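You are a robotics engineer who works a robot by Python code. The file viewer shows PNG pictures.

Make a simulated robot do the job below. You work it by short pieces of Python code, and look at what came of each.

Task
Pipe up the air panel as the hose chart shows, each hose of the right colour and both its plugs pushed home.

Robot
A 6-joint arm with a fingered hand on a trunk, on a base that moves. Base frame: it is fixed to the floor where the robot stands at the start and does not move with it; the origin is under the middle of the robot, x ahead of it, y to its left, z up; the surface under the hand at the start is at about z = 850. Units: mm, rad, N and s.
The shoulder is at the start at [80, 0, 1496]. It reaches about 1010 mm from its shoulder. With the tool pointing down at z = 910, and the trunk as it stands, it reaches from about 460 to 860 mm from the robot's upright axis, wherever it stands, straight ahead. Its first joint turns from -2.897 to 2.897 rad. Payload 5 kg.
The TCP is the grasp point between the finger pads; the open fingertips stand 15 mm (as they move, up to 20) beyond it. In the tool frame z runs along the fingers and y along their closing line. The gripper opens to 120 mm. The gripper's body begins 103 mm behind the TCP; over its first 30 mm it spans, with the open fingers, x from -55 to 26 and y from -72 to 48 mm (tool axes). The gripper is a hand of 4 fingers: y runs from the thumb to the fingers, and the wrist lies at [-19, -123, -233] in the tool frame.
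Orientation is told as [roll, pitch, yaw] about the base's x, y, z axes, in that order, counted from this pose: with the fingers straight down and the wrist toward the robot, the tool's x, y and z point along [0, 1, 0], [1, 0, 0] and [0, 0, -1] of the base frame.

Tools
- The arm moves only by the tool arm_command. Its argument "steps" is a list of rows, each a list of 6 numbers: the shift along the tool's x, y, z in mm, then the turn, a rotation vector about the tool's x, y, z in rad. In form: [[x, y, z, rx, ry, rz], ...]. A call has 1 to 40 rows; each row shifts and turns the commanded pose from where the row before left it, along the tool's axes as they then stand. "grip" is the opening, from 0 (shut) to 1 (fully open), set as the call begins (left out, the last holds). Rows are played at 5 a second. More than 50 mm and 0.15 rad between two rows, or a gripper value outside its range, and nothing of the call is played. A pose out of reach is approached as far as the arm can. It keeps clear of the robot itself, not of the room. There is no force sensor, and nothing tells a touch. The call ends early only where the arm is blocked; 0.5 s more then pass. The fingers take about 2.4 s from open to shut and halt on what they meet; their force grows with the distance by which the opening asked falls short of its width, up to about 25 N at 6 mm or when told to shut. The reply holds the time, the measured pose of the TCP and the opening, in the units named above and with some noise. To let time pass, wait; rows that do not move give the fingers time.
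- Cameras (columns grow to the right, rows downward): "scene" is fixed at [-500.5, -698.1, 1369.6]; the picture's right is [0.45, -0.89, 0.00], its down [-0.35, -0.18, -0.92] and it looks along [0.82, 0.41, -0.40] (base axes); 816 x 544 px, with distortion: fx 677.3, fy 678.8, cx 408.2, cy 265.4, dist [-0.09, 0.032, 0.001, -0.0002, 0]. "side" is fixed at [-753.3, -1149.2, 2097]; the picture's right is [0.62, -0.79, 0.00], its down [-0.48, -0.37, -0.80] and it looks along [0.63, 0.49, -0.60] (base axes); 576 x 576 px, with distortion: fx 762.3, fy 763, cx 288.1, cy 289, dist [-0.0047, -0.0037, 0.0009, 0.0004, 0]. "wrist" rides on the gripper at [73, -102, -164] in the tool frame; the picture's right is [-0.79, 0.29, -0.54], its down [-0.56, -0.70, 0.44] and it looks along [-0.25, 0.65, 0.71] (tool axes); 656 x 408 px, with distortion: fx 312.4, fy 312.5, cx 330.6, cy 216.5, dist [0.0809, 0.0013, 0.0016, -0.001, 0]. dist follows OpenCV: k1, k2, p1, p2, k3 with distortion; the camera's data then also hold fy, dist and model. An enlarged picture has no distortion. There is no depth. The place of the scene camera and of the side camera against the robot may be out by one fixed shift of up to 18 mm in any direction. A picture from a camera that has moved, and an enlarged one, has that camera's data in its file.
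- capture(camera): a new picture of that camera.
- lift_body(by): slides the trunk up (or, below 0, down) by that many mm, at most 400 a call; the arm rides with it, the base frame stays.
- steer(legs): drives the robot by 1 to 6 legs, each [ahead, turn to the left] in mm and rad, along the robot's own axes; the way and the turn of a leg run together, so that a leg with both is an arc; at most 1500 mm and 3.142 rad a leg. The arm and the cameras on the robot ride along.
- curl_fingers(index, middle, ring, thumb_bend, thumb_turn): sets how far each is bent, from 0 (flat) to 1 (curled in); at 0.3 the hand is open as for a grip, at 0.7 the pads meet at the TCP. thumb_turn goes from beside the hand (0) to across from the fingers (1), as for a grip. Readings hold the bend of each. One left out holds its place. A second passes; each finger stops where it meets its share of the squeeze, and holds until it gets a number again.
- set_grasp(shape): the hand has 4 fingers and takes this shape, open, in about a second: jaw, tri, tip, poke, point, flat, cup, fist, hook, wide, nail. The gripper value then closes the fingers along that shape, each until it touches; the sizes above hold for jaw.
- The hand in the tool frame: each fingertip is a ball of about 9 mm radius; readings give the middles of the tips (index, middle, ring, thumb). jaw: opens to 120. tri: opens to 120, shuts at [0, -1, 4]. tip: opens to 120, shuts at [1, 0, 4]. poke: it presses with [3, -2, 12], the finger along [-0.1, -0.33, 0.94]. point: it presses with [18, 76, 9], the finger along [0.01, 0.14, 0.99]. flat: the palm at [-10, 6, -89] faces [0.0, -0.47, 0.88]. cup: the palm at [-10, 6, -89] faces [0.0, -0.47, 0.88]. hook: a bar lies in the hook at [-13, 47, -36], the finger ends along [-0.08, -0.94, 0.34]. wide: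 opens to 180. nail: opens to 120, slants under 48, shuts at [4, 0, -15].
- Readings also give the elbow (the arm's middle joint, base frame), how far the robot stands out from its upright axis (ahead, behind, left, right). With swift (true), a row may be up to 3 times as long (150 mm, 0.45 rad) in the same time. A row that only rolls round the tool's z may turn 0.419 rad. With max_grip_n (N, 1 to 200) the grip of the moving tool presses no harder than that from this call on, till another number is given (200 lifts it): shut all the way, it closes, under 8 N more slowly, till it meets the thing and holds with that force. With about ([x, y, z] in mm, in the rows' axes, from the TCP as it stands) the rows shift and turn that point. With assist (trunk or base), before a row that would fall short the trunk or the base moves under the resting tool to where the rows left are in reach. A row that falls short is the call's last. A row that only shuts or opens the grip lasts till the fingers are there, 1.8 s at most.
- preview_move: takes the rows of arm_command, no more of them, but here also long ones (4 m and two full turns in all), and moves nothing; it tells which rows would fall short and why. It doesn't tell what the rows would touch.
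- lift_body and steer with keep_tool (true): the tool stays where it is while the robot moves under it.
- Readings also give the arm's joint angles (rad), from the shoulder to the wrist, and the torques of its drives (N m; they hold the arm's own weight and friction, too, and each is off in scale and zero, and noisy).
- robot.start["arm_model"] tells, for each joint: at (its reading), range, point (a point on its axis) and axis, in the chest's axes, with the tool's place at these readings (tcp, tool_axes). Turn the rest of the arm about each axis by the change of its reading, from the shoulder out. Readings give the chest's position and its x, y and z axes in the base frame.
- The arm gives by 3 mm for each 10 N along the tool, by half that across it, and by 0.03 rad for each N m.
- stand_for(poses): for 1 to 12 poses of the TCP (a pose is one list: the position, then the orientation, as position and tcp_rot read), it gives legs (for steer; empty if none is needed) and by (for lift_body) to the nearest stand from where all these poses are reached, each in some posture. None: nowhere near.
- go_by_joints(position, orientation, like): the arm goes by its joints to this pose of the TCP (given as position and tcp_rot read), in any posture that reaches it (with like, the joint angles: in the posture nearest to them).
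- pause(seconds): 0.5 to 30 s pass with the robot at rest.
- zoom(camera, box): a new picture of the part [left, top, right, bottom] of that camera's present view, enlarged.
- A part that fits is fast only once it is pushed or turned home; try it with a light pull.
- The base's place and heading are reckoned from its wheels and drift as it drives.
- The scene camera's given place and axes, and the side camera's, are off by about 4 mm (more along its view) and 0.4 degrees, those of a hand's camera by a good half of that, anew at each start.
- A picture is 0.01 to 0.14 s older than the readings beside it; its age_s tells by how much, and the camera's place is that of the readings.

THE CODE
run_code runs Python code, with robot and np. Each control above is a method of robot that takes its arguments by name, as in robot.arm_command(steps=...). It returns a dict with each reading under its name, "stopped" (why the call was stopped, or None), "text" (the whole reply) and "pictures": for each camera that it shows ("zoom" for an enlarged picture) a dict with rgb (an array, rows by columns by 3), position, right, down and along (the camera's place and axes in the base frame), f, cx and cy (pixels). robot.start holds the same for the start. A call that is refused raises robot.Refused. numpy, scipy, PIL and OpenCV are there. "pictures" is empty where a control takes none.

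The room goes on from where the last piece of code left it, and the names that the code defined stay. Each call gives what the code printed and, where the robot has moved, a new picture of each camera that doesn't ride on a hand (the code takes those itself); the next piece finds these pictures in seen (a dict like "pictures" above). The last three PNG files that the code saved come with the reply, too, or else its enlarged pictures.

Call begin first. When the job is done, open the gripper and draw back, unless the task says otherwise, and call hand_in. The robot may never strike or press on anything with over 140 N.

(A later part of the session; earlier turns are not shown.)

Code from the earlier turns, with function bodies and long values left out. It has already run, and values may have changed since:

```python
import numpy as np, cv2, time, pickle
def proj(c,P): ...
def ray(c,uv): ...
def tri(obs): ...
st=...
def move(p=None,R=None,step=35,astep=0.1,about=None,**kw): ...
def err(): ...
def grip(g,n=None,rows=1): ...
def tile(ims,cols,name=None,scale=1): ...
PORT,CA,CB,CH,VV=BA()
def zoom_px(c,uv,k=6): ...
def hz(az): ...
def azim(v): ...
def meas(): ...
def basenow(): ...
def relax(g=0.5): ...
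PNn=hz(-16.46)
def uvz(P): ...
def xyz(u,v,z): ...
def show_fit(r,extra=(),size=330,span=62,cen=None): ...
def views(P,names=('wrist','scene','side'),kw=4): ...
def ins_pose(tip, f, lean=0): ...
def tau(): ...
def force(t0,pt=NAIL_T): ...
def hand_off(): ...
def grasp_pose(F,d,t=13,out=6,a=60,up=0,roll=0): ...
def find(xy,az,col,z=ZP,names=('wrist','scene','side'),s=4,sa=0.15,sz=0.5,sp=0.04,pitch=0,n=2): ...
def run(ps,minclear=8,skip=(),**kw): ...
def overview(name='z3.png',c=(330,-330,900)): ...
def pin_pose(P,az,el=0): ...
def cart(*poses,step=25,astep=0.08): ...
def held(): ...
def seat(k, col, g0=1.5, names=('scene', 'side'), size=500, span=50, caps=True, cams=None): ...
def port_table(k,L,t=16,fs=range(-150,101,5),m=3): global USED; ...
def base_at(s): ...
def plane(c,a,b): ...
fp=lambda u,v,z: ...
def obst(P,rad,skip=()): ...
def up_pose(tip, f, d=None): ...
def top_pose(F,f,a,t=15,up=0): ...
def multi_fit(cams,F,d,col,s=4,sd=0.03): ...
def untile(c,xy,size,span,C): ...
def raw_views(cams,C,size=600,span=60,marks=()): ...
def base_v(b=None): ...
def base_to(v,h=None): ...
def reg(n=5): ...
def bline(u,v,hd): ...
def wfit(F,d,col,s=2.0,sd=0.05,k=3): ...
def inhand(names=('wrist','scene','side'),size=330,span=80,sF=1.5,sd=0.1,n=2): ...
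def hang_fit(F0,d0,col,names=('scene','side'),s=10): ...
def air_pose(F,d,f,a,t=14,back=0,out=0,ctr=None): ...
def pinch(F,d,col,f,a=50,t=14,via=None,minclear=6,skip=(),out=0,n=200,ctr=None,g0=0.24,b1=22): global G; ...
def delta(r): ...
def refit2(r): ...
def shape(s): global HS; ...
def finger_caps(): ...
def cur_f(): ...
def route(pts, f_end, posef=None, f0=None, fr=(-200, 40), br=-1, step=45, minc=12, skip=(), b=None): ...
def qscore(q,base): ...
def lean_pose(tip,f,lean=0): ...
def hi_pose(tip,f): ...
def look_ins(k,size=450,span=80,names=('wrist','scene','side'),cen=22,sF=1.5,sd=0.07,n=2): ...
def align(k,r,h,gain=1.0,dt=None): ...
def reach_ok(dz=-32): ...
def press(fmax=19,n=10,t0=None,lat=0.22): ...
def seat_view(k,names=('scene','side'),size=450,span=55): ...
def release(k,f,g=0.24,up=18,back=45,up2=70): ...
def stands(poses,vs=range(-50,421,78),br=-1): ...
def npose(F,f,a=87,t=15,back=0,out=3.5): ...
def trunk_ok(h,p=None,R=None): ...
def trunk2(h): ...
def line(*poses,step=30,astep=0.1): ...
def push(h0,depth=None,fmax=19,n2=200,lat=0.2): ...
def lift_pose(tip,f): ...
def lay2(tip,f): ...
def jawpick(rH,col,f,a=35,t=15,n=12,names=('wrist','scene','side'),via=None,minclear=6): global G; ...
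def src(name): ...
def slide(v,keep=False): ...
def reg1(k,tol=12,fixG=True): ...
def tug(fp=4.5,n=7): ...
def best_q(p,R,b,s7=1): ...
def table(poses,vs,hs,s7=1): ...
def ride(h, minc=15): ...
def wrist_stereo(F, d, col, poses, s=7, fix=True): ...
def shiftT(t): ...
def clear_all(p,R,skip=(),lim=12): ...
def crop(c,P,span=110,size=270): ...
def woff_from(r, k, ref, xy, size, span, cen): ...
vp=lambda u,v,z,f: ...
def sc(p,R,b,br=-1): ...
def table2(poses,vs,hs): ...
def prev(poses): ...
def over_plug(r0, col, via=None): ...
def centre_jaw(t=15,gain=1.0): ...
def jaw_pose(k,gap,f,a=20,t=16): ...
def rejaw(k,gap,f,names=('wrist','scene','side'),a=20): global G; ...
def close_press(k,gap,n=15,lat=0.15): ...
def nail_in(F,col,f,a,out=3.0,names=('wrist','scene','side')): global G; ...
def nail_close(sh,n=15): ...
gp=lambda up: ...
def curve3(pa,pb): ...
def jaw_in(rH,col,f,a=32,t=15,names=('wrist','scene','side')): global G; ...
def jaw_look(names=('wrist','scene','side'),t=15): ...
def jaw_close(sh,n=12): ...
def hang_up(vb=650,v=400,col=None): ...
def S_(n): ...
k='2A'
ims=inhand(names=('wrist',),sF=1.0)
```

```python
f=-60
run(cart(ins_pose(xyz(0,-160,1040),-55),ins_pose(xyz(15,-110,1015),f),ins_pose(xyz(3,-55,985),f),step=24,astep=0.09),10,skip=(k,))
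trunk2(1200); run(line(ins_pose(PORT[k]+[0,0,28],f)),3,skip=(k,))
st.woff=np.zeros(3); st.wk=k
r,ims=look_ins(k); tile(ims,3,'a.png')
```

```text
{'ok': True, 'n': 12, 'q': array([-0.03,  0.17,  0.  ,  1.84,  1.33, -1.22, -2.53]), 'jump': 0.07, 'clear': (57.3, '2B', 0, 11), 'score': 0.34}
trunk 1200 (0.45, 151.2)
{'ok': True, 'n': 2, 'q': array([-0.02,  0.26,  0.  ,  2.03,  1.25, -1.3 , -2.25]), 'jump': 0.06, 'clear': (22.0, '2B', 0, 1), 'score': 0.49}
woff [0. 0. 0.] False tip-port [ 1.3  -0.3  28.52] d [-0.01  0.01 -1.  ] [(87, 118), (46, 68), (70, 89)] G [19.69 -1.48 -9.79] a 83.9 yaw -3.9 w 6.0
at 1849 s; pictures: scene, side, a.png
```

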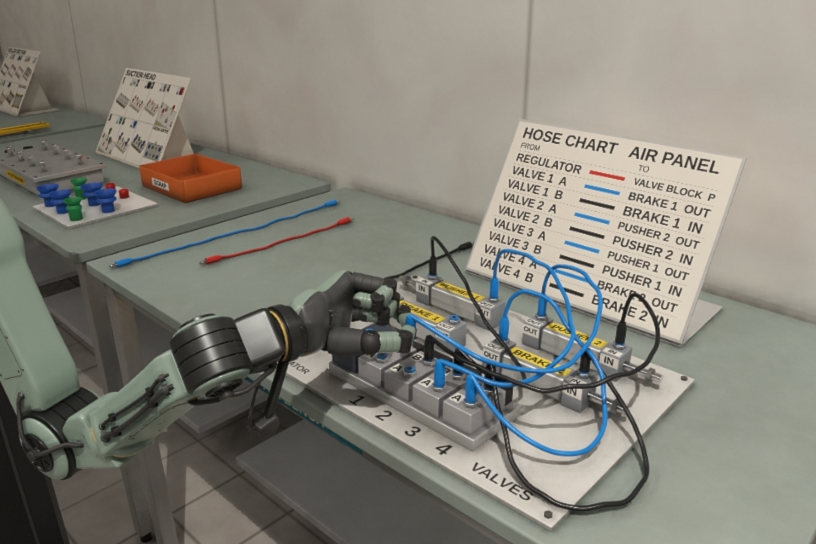

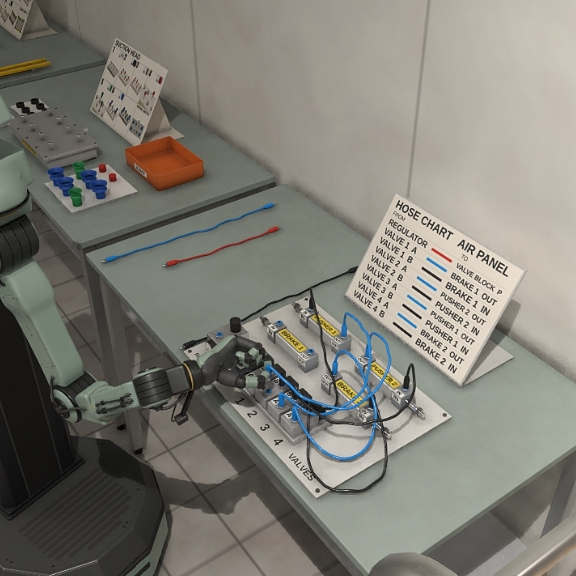

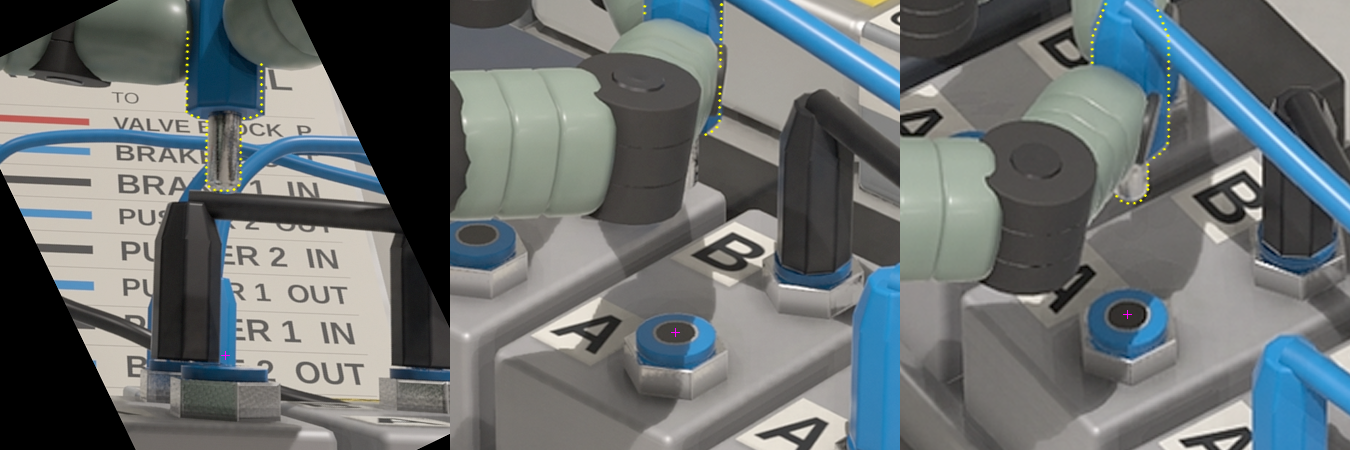

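```python
r2=woff_from(r,k,k,(224.5,367),450,80,22); align(k,r2,9)
r,ims=look_ins(k,span=60,cen=14); tile(ims,3,'a.png')
```

```text
off [ 0.   -0.1   2.04] tip [ 1.16 -0.5  29.97] [-0.    0.01 -1.  ] [(90, 113), (56, 69), (64, 89)]
woff [ 0.   -0.1   2.04] False tip-port [ 0.2   0.81 10.76] d [-0.01  0.02 -1.  ] [(96, 110), (57, 75), (58, 90)] G [ 16.02  -0.73 -10.36] a 85.0 yaw -3.7 w 5.9
at 1850 s; pictures: scene, side, a.png
```

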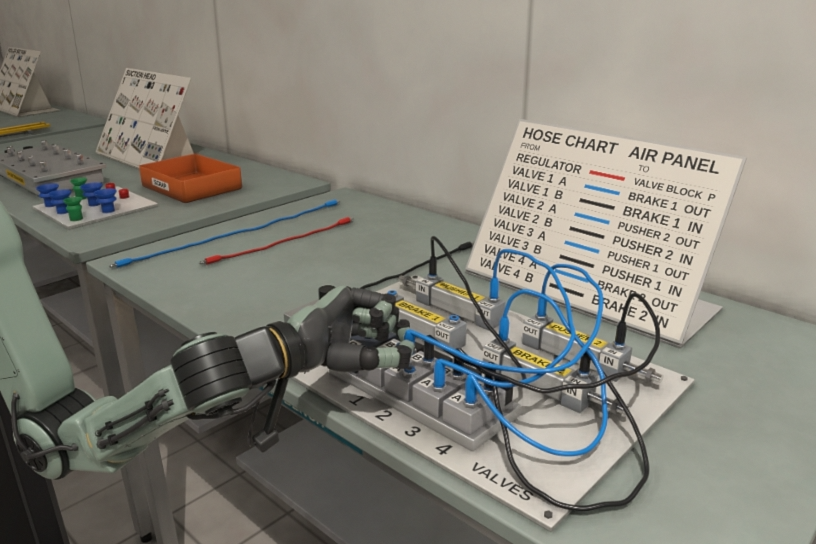

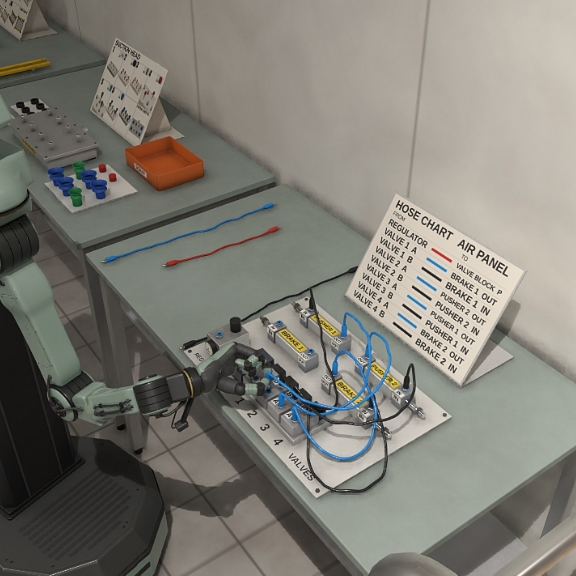

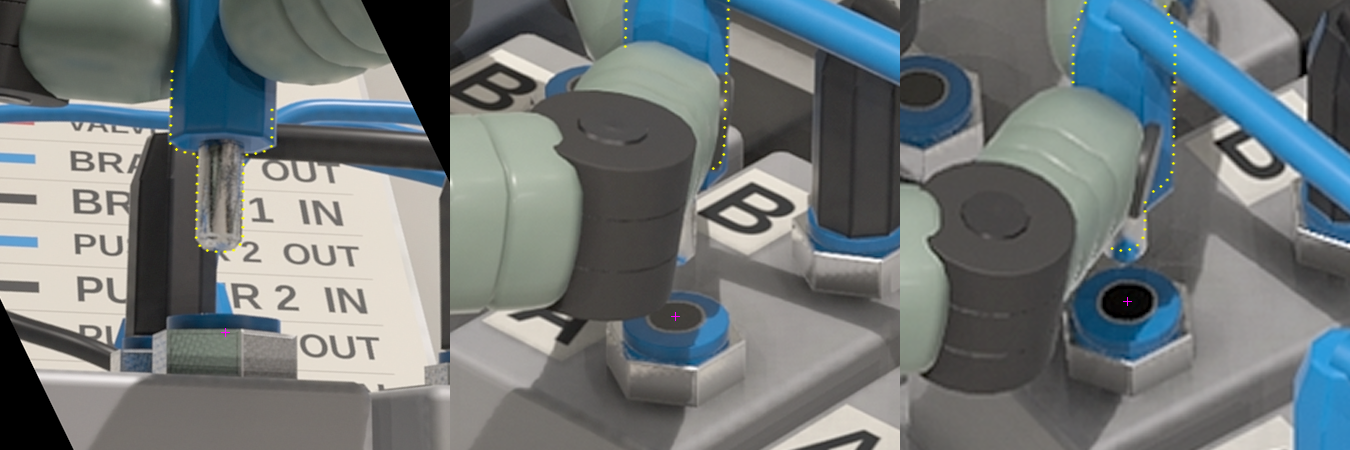

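```python
r2=woff_from(r,k,k,(223.5,317),450,60,14); align(k,r2,3); relax(0.5)
r,ims=look_ins(k,span=45,cen=8); tile(ims,3,'a.png')
```

```text
off [ 0.07 -0.26 -1.95] tip [0.29 0.53 8.97] [ 0.01  0.01 -1.  ] [(104, 116), (59, 74), (81, 88)]
woff [ 0.07 -0.36  0.1 ] False tip-port [ 0.6  -0.55  3.4 ] d [ 0.06  0.03 -1.  ] [(99, 118), (71, 88), (70, 86)] G [17.69 -3.27 -8.57] a 83.8 yaw 0.4 w 6.1
at 1851 s; pictures: scene, side, a.png
```

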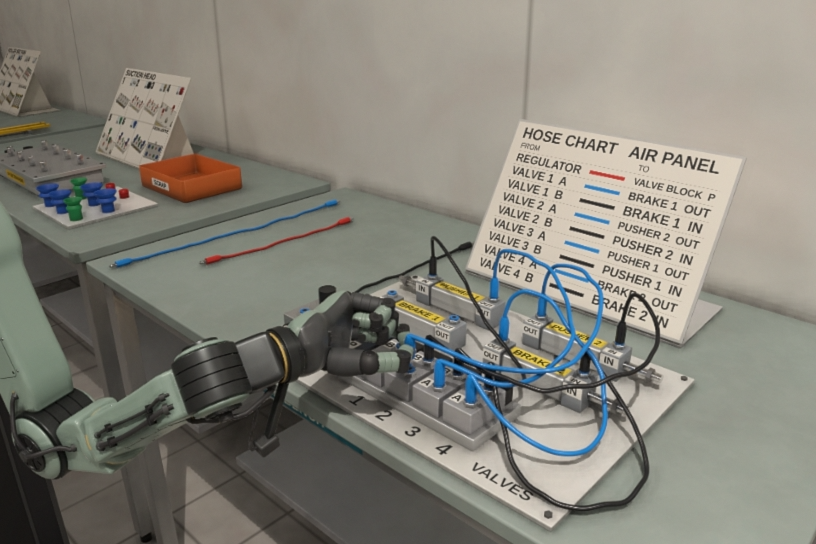

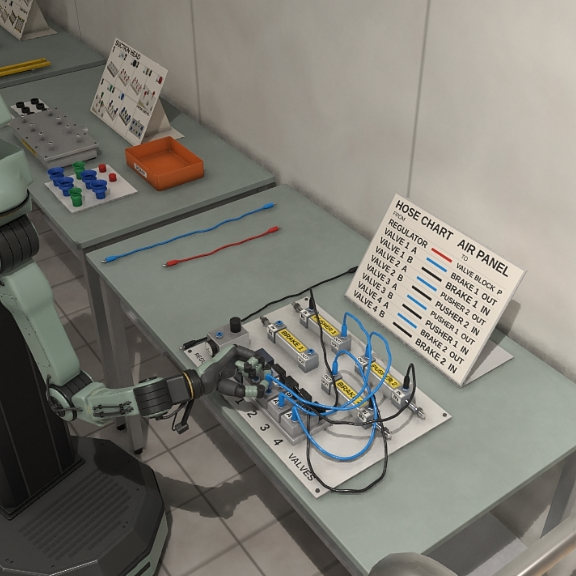

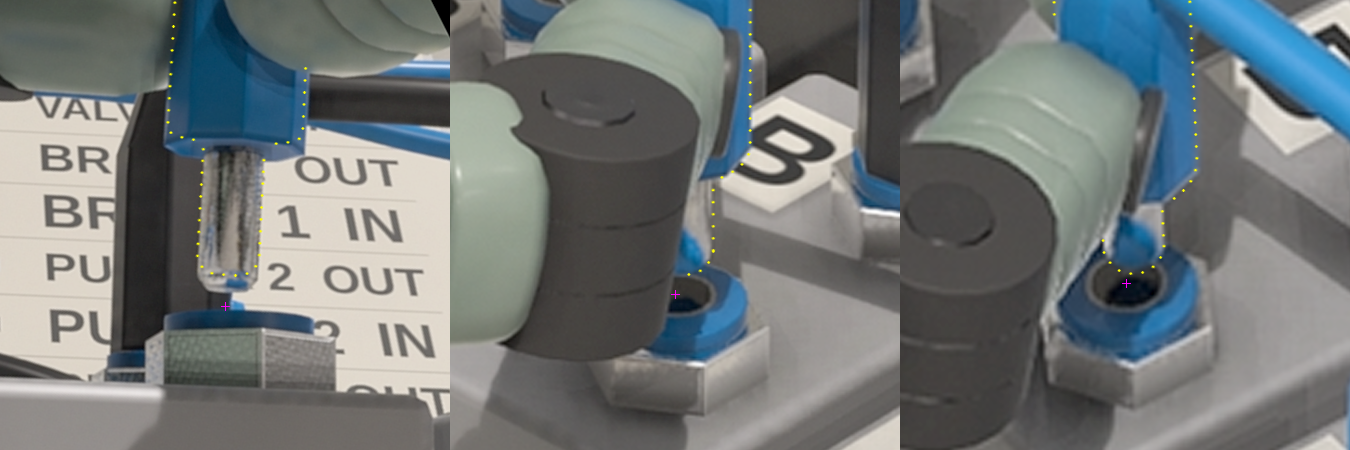

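```python
r2=woff_from(r,k,k,(239,314),450,45,8)
e=r2['tip']-PORT[k]; move(st.p-[e[0],e[1],0]); 
ok=push(e[2],lat=0); print(ok,err()); ims=seat_view(k,names=('wrist','scene','side')); tile(ims,3,'a.png')
```

```text
off [0.57 1.22 0.78] tip [1.84 0.26 2.61] [ 0.05  0.02 -1.  ] [(105, 114), (70, 87), (70, 88)]
-1.2:0(0,0) 1.5:1(0,1) 2.4:2(2,-0) 3.8:4(-1,2) 3.9:6(0,3) 7.8:4(3,0) 8.6:5(2,2) 8.7:9(0,4) 10.1:11(-0,5) 10.9:13(-1,5) 11.7:13(-1,5) 14.8:10(1,4) 14.7:13(-1,5) 14.7:14(0,4) 15.3:16(0,4) w 3.5
True [ 0.06  1.17  8.42 -2.53 -6.12 -5.14]
at 1859 s; pictures: scene, side, a.png
```

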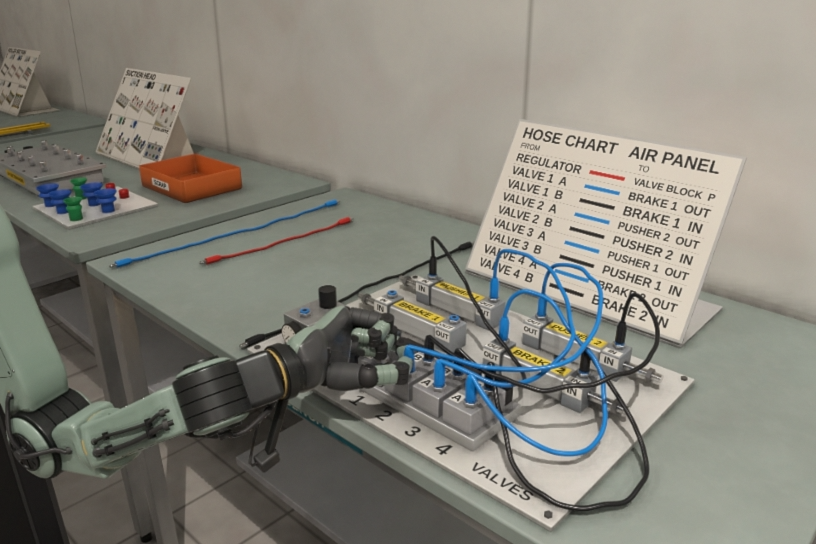

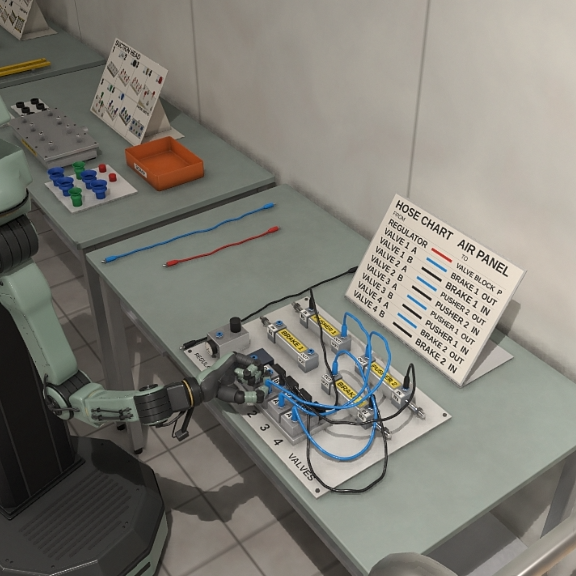

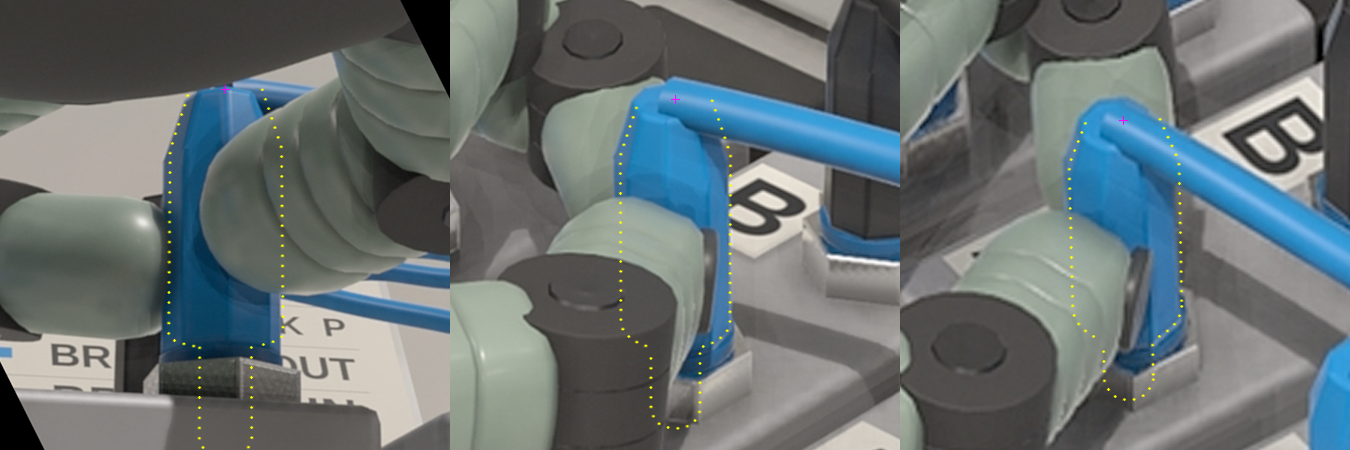

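```python
tug(); ims=seat_view(k)
release(k,f,g=0.16,up=6,back=30); ims+=seat_view(k); tile(ims,4,'a.png'); print(uvz(st.p))
```

```text
tug 0.9:2.7 0.9:1.8 1.7:1.5 2.1:-1.6 1.9:-3.3 2.2:-3.7 2.1:-5.6
[ -18.04  -34.87 1032.93]
at 1868 s; pictures: scene, side, a.png
```

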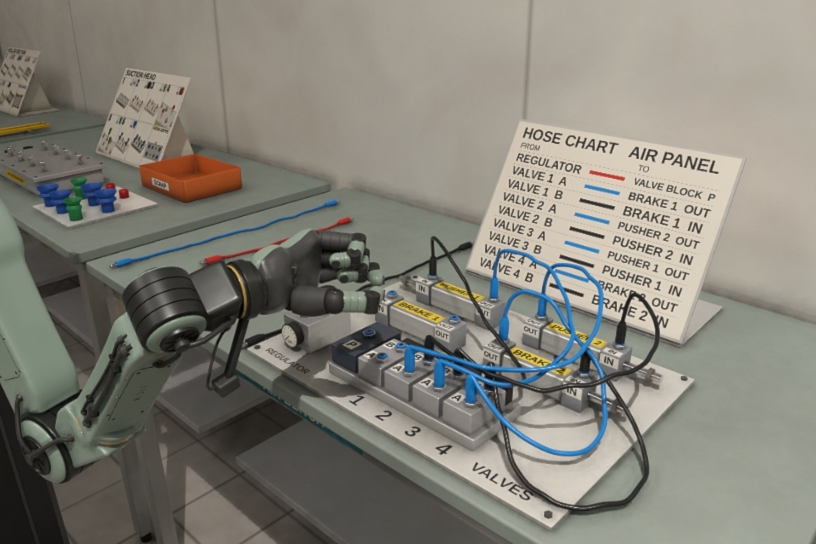

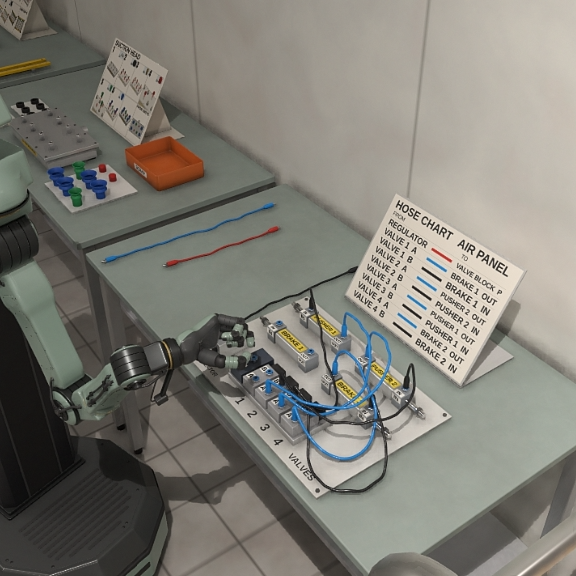

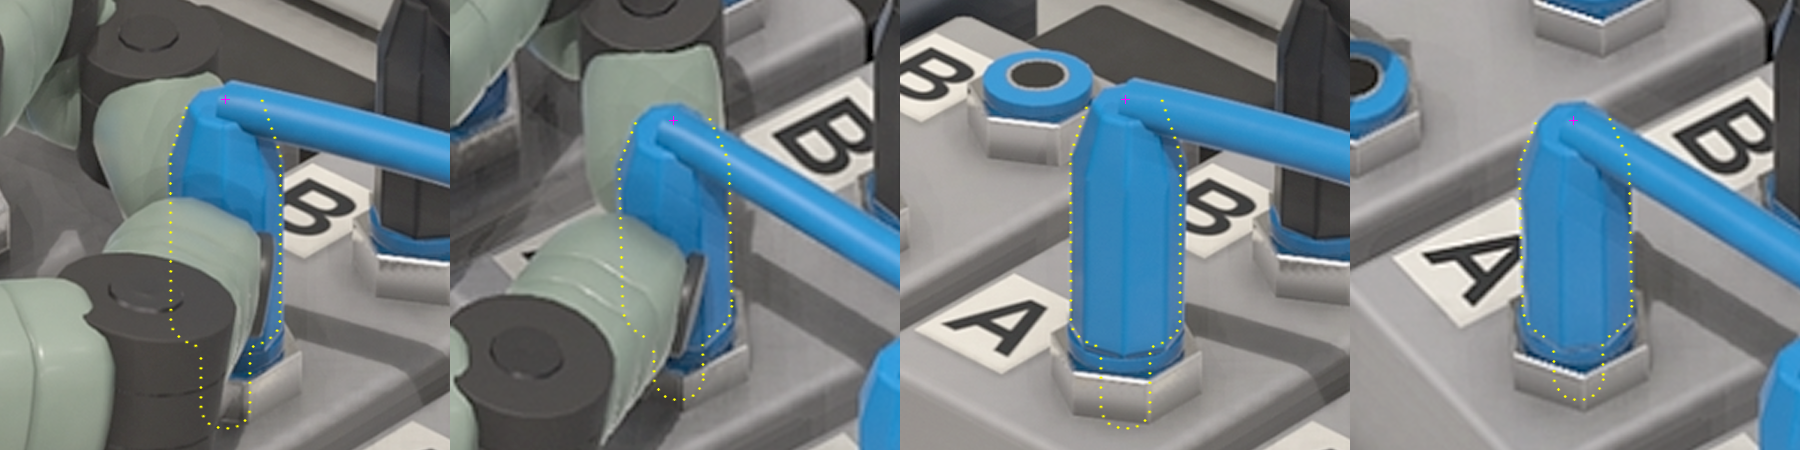

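```python
ride(1530)
for n in ['find','over_plug','pickv','grasp_pose','vp','jaw_in','jaw_close','hang_up','hi_pose','jaw_look']:
    S_(n)
z1=zoom_px('scene',(255,335),6); z2=zoom_px('side',(200,342),6); tile([z1,z2],2,'a.png')
```

```text
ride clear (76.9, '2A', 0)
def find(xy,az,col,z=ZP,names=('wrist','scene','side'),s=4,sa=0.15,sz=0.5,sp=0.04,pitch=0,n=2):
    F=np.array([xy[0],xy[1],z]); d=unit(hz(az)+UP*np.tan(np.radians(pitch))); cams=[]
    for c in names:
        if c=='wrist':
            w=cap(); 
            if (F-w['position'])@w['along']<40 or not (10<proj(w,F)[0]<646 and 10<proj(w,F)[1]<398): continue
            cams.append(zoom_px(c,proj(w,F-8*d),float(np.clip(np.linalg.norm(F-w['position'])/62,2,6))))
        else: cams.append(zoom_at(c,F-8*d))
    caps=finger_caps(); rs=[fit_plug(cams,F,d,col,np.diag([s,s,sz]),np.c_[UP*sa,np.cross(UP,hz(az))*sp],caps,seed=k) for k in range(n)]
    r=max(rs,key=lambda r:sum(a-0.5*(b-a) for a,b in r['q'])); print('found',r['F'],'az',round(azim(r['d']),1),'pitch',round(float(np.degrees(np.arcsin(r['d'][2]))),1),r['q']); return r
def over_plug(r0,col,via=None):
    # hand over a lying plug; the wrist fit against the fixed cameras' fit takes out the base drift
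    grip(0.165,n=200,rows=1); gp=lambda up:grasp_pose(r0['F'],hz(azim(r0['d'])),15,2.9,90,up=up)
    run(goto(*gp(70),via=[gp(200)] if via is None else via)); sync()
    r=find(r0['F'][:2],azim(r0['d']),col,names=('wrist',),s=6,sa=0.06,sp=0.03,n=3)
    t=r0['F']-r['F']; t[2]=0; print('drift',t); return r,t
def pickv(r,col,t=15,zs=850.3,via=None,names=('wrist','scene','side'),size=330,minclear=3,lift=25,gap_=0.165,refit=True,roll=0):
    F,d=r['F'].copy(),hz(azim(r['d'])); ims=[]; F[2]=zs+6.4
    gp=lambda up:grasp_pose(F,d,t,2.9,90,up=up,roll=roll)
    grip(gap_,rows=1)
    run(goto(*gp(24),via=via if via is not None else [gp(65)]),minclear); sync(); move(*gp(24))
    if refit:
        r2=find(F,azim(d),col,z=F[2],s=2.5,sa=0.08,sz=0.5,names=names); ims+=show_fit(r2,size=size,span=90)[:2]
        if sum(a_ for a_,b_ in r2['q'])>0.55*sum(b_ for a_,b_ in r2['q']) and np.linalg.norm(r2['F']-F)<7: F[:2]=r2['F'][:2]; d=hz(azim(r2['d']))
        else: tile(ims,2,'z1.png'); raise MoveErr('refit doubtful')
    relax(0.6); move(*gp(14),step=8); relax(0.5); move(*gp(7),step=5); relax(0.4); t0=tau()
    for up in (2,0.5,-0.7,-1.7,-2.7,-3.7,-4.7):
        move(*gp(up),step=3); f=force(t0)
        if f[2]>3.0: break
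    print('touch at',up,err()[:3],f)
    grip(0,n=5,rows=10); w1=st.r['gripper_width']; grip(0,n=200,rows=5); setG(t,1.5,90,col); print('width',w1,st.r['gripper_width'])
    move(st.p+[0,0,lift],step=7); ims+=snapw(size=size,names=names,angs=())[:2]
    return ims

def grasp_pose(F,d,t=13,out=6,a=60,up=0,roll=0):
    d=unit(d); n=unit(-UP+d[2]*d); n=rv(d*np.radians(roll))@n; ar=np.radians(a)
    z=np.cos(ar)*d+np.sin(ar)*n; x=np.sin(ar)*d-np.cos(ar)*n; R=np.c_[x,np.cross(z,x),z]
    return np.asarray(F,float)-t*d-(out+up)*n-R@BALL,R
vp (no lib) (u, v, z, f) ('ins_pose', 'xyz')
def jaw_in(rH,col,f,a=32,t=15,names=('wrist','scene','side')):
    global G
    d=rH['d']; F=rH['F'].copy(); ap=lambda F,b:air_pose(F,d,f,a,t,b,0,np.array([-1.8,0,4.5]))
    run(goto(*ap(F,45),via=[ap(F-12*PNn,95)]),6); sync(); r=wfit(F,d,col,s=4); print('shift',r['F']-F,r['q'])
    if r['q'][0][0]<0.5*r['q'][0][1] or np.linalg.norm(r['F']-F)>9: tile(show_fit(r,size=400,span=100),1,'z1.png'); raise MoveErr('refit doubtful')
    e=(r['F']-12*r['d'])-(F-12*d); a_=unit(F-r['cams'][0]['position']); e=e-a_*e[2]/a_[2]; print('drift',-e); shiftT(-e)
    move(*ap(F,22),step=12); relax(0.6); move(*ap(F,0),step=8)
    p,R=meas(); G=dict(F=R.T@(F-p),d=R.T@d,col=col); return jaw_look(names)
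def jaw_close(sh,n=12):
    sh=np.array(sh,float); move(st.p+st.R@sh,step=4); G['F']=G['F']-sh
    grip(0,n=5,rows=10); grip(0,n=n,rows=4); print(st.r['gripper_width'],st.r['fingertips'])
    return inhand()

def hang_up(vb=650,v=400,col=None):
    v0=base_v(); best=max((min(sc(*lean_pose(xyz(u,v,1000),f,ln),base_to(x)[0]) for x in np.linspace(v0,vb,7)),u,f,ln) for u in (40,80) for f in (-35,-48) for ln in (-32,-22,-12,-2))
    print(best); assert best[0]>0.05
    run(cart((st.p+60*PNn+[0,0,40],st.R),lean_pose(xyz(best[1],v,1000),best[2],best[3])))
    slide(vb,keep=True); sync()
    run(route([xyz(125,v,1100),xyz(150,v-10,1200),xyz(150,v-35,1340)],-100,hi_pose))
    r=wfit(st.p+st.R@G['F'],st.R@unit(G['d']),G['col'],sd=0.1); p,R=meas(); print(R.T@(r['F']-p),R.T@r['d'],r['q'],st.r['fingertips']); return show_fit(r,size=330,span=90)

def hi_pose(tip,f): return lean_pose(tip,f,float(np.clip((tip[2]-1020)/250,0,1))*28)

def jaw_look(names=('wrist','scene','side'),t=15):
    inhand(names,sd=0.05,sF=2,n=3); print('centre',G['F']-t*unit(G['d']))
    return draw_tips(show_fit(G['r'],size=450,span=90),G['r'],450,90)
at 1873 s; pictures: scene, side, a.png
```

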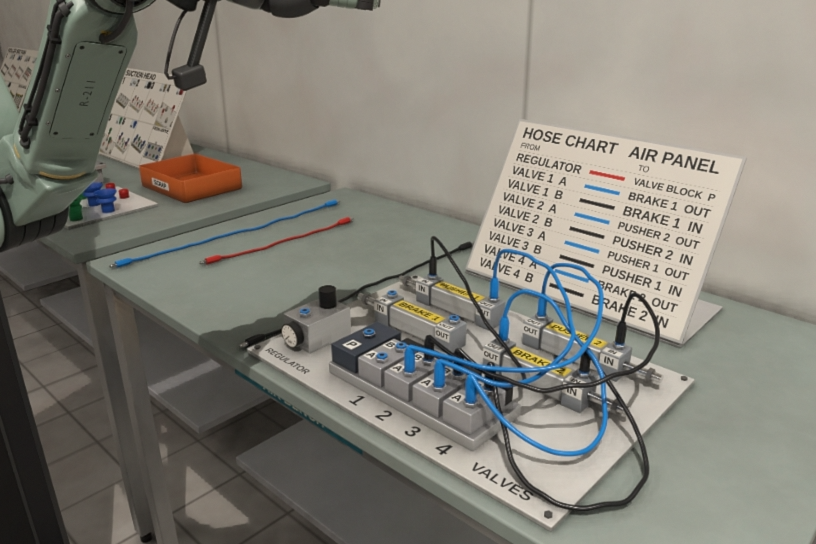

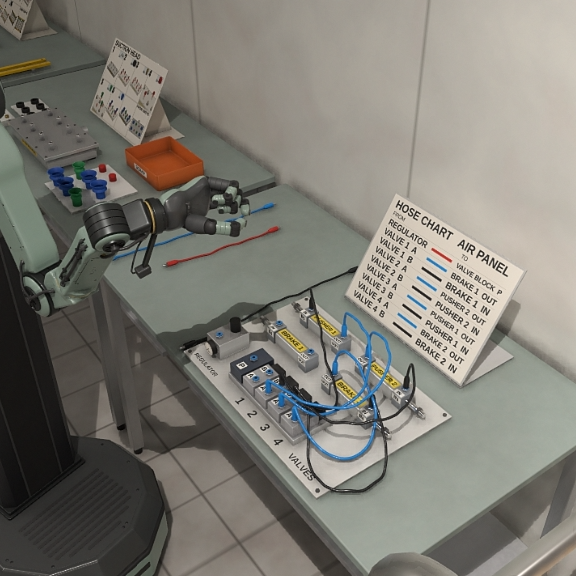

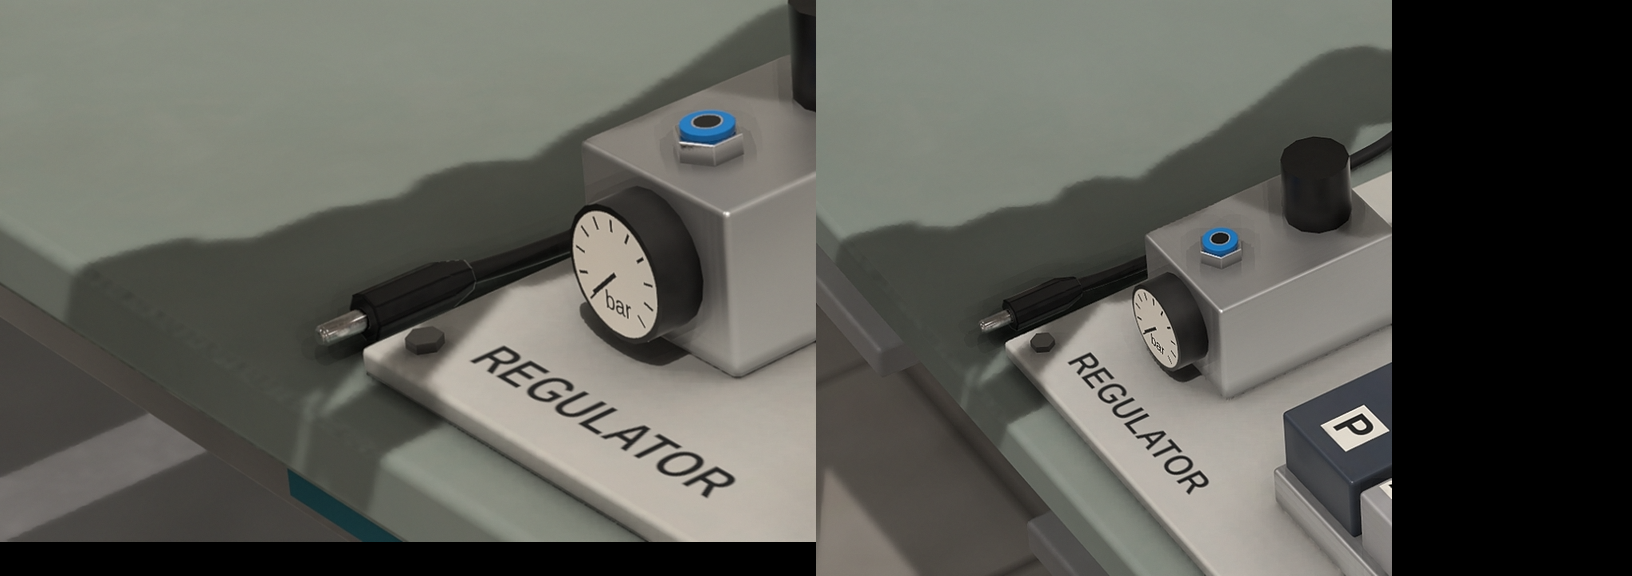

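```python
col='black'
r0=find(xyz(-49,253,0)[:2],163,col,names=('scene','side'),s=5,sa=0.12); print(uvz(r0['F']))
gp=lambda up:grasp_pose(r0['F'],hz(azim(r0['d'])),15,2.9,90,up=up)
table2([gp(0),gp(140)],[100,150,200,250],[1450,1500,1550])
print(clear_all(*gp(70)))
tile(show_fit(r0,size=400,span=100),2,'a.png')
```

```text
found [210.89 -71.9  857.26] az 165.8 pitch 2.0 [(142, 161), (117, 161)]
[-49.31 245.98 857.26]
        1450   1500   1550
100     0.08   0.22   0.33
150    -0.01   0.12   0.24
200    -0.12   0.01   0.13
250    -0.21  -0.10   0.02
[]
at 1873 s; pictures: a.png
```

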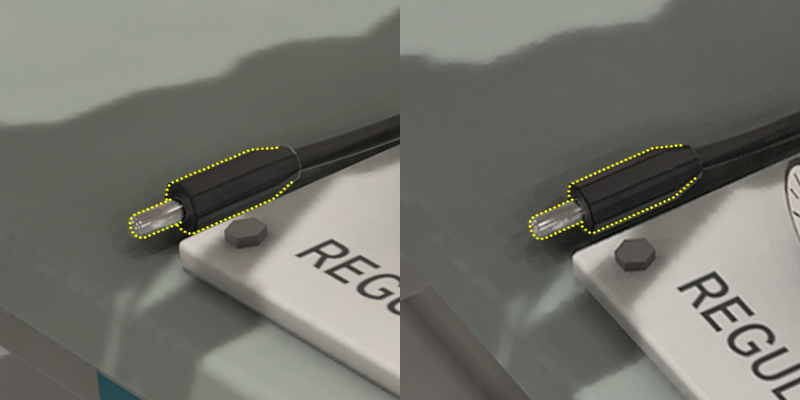

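```python
for a,b in [((364,346),(188,341)),((425,336),(226,340))]:
    P,res=tri([(z1,a),(z2,b)]); print(uvz(P),res)
def onz(c,uv,z):
    d=ray(c,uv); return c['position']+d*(z-c['position'][2])/d[2]
for zz in (856,858,860):
    print(zz,uvz(onz(z1,(364,346),zz)),uvz(onz(z1,(570,266),zz)),uvz(onz(z2,(188,341),zz)),uvz(onz(z2,(326,282),zz)))
print(uvz(onz(z1,(368,375),850.3)))
print(uvz(r0['F']-31*r0['d']))
```

```text
[-60.81 230.67 859.58] [0.27 0.27]
[-48.94 220.36 861.51] [0.11 0.11]
856 [-57.34 235.81 856.  ] [  4.94 231.11 856.  ] [-59.22 234.63 856.  ] [  5.54 233.47 856.  ]
858 [-59.22 232.77 858.  ] [  2.83 228.09 858.  ] [-60.19 232.57 858.  ] [  4.46 231.41 858.  ]
860 [-61.1  229.72 860.  ] [  0.71 225.06 860.  ] [-61.16 230.51 860.  ] [  3.39 229.35 860.  ]
[-59.89 231.28 850.3 ]
[-18.35 247.19 856.16]
at 1873 s; pictures: none, as the robot has not moved
```

```python
slide(120); ride(1550); print(base_v(),uvz(st.p))
r,t=over_plug(r0,col,via=[gp(220),gp(140)]); tile(show_fit(r,size=500,span=140),1,'a.png')
```

```text
[-80.6, -130.1, -1.669] None 
ride clear (216.8, '3A', 23)
118.5258093790799 [  84.57 -409.08 1381.9 ]
{'ok': True, 'n': 38, 'q': array([-1.62, -0.28,  0.  ,  1.97,  0.62, -1.5 , -1.28]), 'jump': 0.08, 'clear': (22.2, 'box3', 3, 37), 'score': 0.09}
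found [215.22 -72.52 856.34] az 162.7 pitch 0.3 [(162, 169)]
drift [-4.33  0.62  0.  ]
at 1885 s; pictures: scene, side, a.png
```

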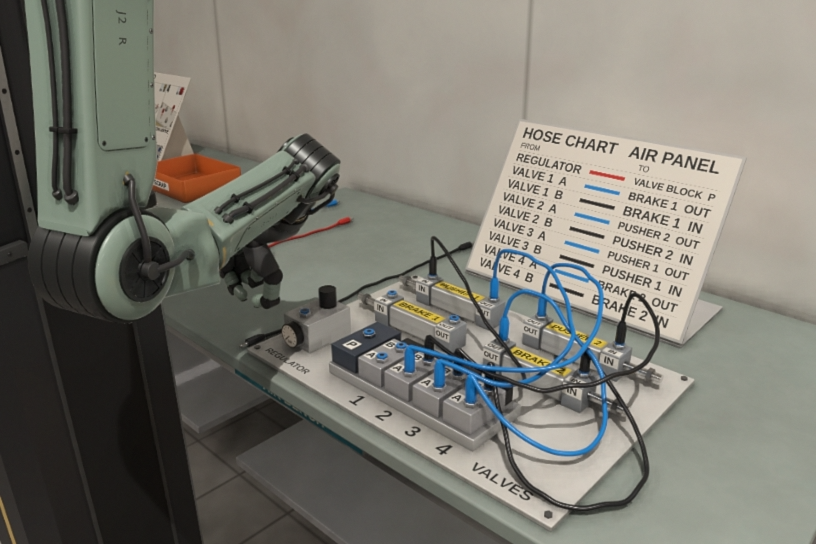

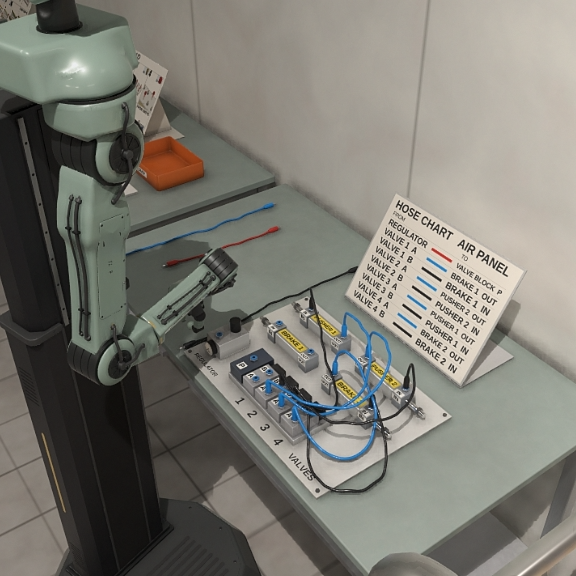

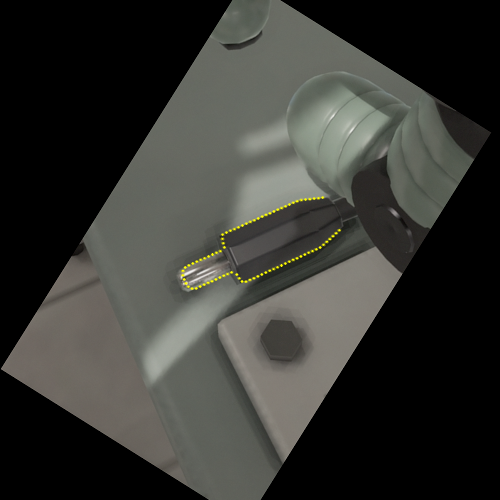

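```python
shiftT(t); r['F']+=t
move(st.p+[0,0,15]); grip(0.85,n=200,rows=10); print(st.r['fingertips'])
TH=np.array(st.r['fingertips'][3]); Rg=grasp_pose(r['F'],-PNn,15,2.9,90)[1]
tp=lambda u,v,z:(xyz(u,v,z)-Rg@TH,Rg)
print(sc(*tp(-29,235,867),basenow()),sc(*tp(-29,300,863),basenow()))
move(*tp(-29,235,915),step=15); relax(0.5); move(*tp(-29,235,882),step=10); relax(0.6)
cs=views(xyz(-29,240,866),kw=3); ims=[]
p,R=meas()
for c in cs:
    im=np.asarray(c['rgb']).copy()
    for P_,colr in ((p+R@TH,(255,0,255)),(xyz(-29,235,867),(0,255,0))):
        u=proj(c,P_); cv2.circle(im,(int(u[0]),int(u[1])),int(9*c['f']/np.linalg.norm(P_-c['position'])),colr,1,cv2.LINE_AA)
    ims.append(im)
tile(ims,3,'a.png',scale=0.73)
```

```text
[[0.5, 60.0, 5.1], [-10.8, -4.5, -55.0], [-32.7, -8.5, -65.0], [0.1, -60.1, 4.3]]
0.35 0.33
at 1891 s; pictures: scene, side, a.png
```

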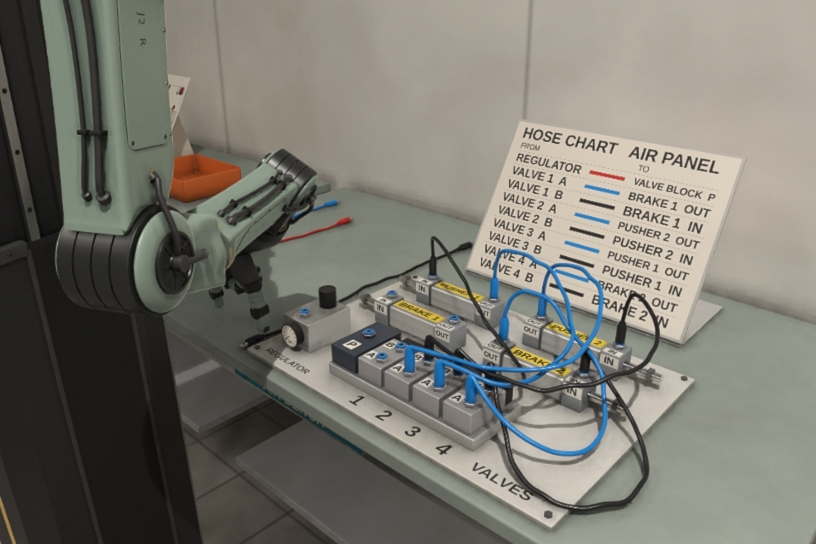

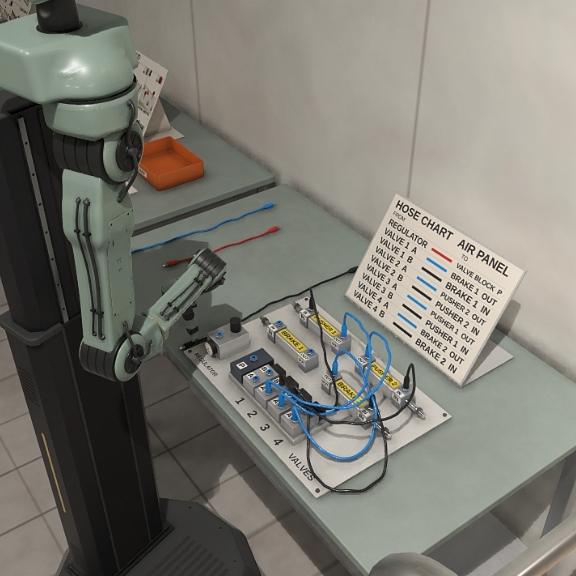

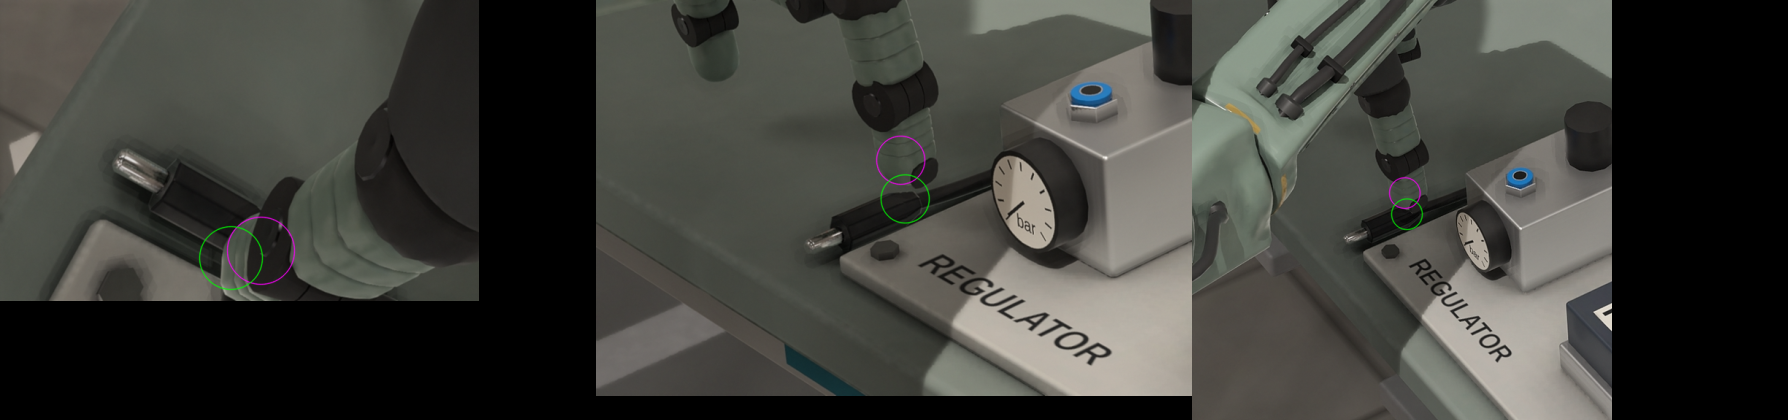

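```python
move(*tp(-31,235.5,876),step=5); relax(0.4); t0=tau()
for z in np.arange(873,863,-1.0):
    move(*tp(-31,235.5,z),step=3); f_=force(t0,TH); print(z,f_.round(1),end='; ')
    if f_[2]>2.2: break
z+=0.8; print()
for dv,dz_ in ((2,0),(4,-1),(6,-2.5),(9,-4),(13,-5),(20,-5)):
    move(*tp(-31,235.5+dv,max(z+dz_,863.5)),step=4); f_=force(t0,TH); print(dv,f_.round(1),end='; ')
    if np.linalg.norm(f_)>9: break
z1=zoom_px('scene',(255,335),6); z2=zoom_px('side',(200,342),6); tile([z1,z2],2,'a.png')
```

```text
873.0 [ 0.4  0.  -0.1]; 872.0 [ 0.2  0.2 -0.2]; 871.0 [0.2 0.1 0.2]; 870.0 [ 0.4  0.1 -0.2]; 869.0 [ 0.6  0.2 -0.3]; 868.0 [0.4 0.1 0.3]; 867.0 [0.3 0.1 0.3]; 866.0 [0.4 0.3 3.7]; 
2 [0.6 0.2 0.7]; 4 [ 0.3 -0.1  2.7]; 6 [-0.3 -1.4  4.7]; 9 [-0.6 -1.9  5.3]; 13 [ 0.2  0.1 -0.6]; 20 [ 0.5  0.6 -1.5];
at 1901 s; pictures: scene, side, a.png
```

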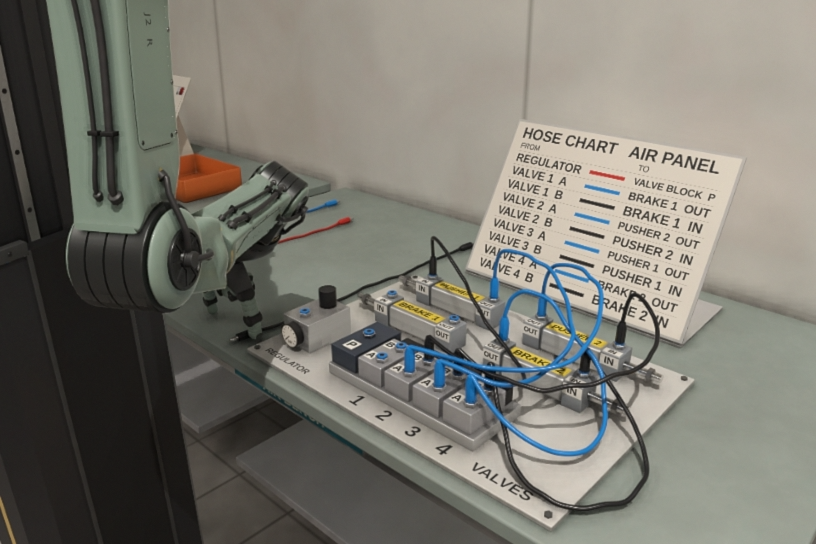

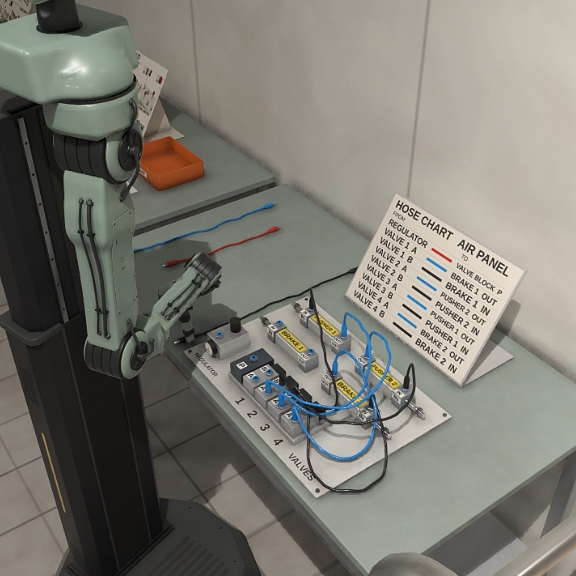

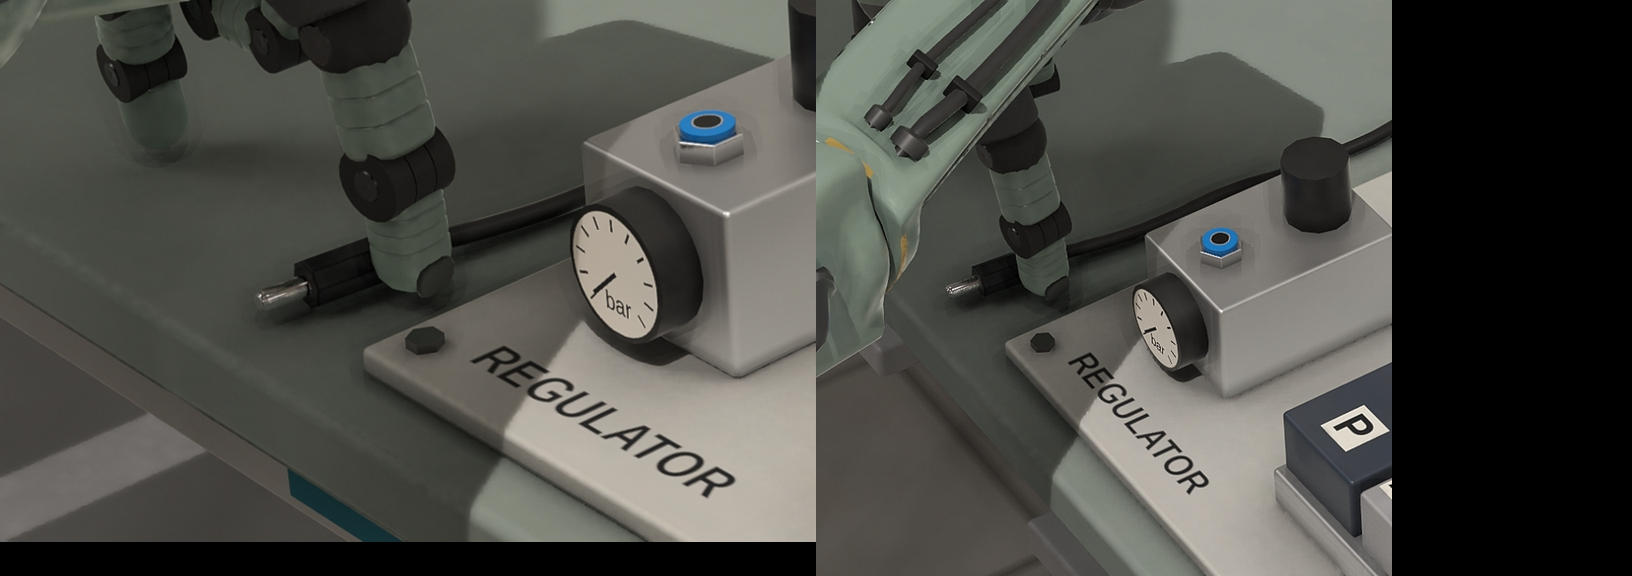

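```python
move(*tp(-28,272,862),step=5); move(*tp(-24,292,862),step=5); print(force(t0,TH)); move(*tp(-24,286,866),step=4); move(*tp(-24,284,935),step=15)
z1=zoom_px('scene',(245,325),6); z2=zoom_px('side',(190,332),6); tile([z1,z2],2,'a.png')
```

```text
[-0.1   0.38 -1.35]
at 1906 s; pictures: scene, side, a.png
```

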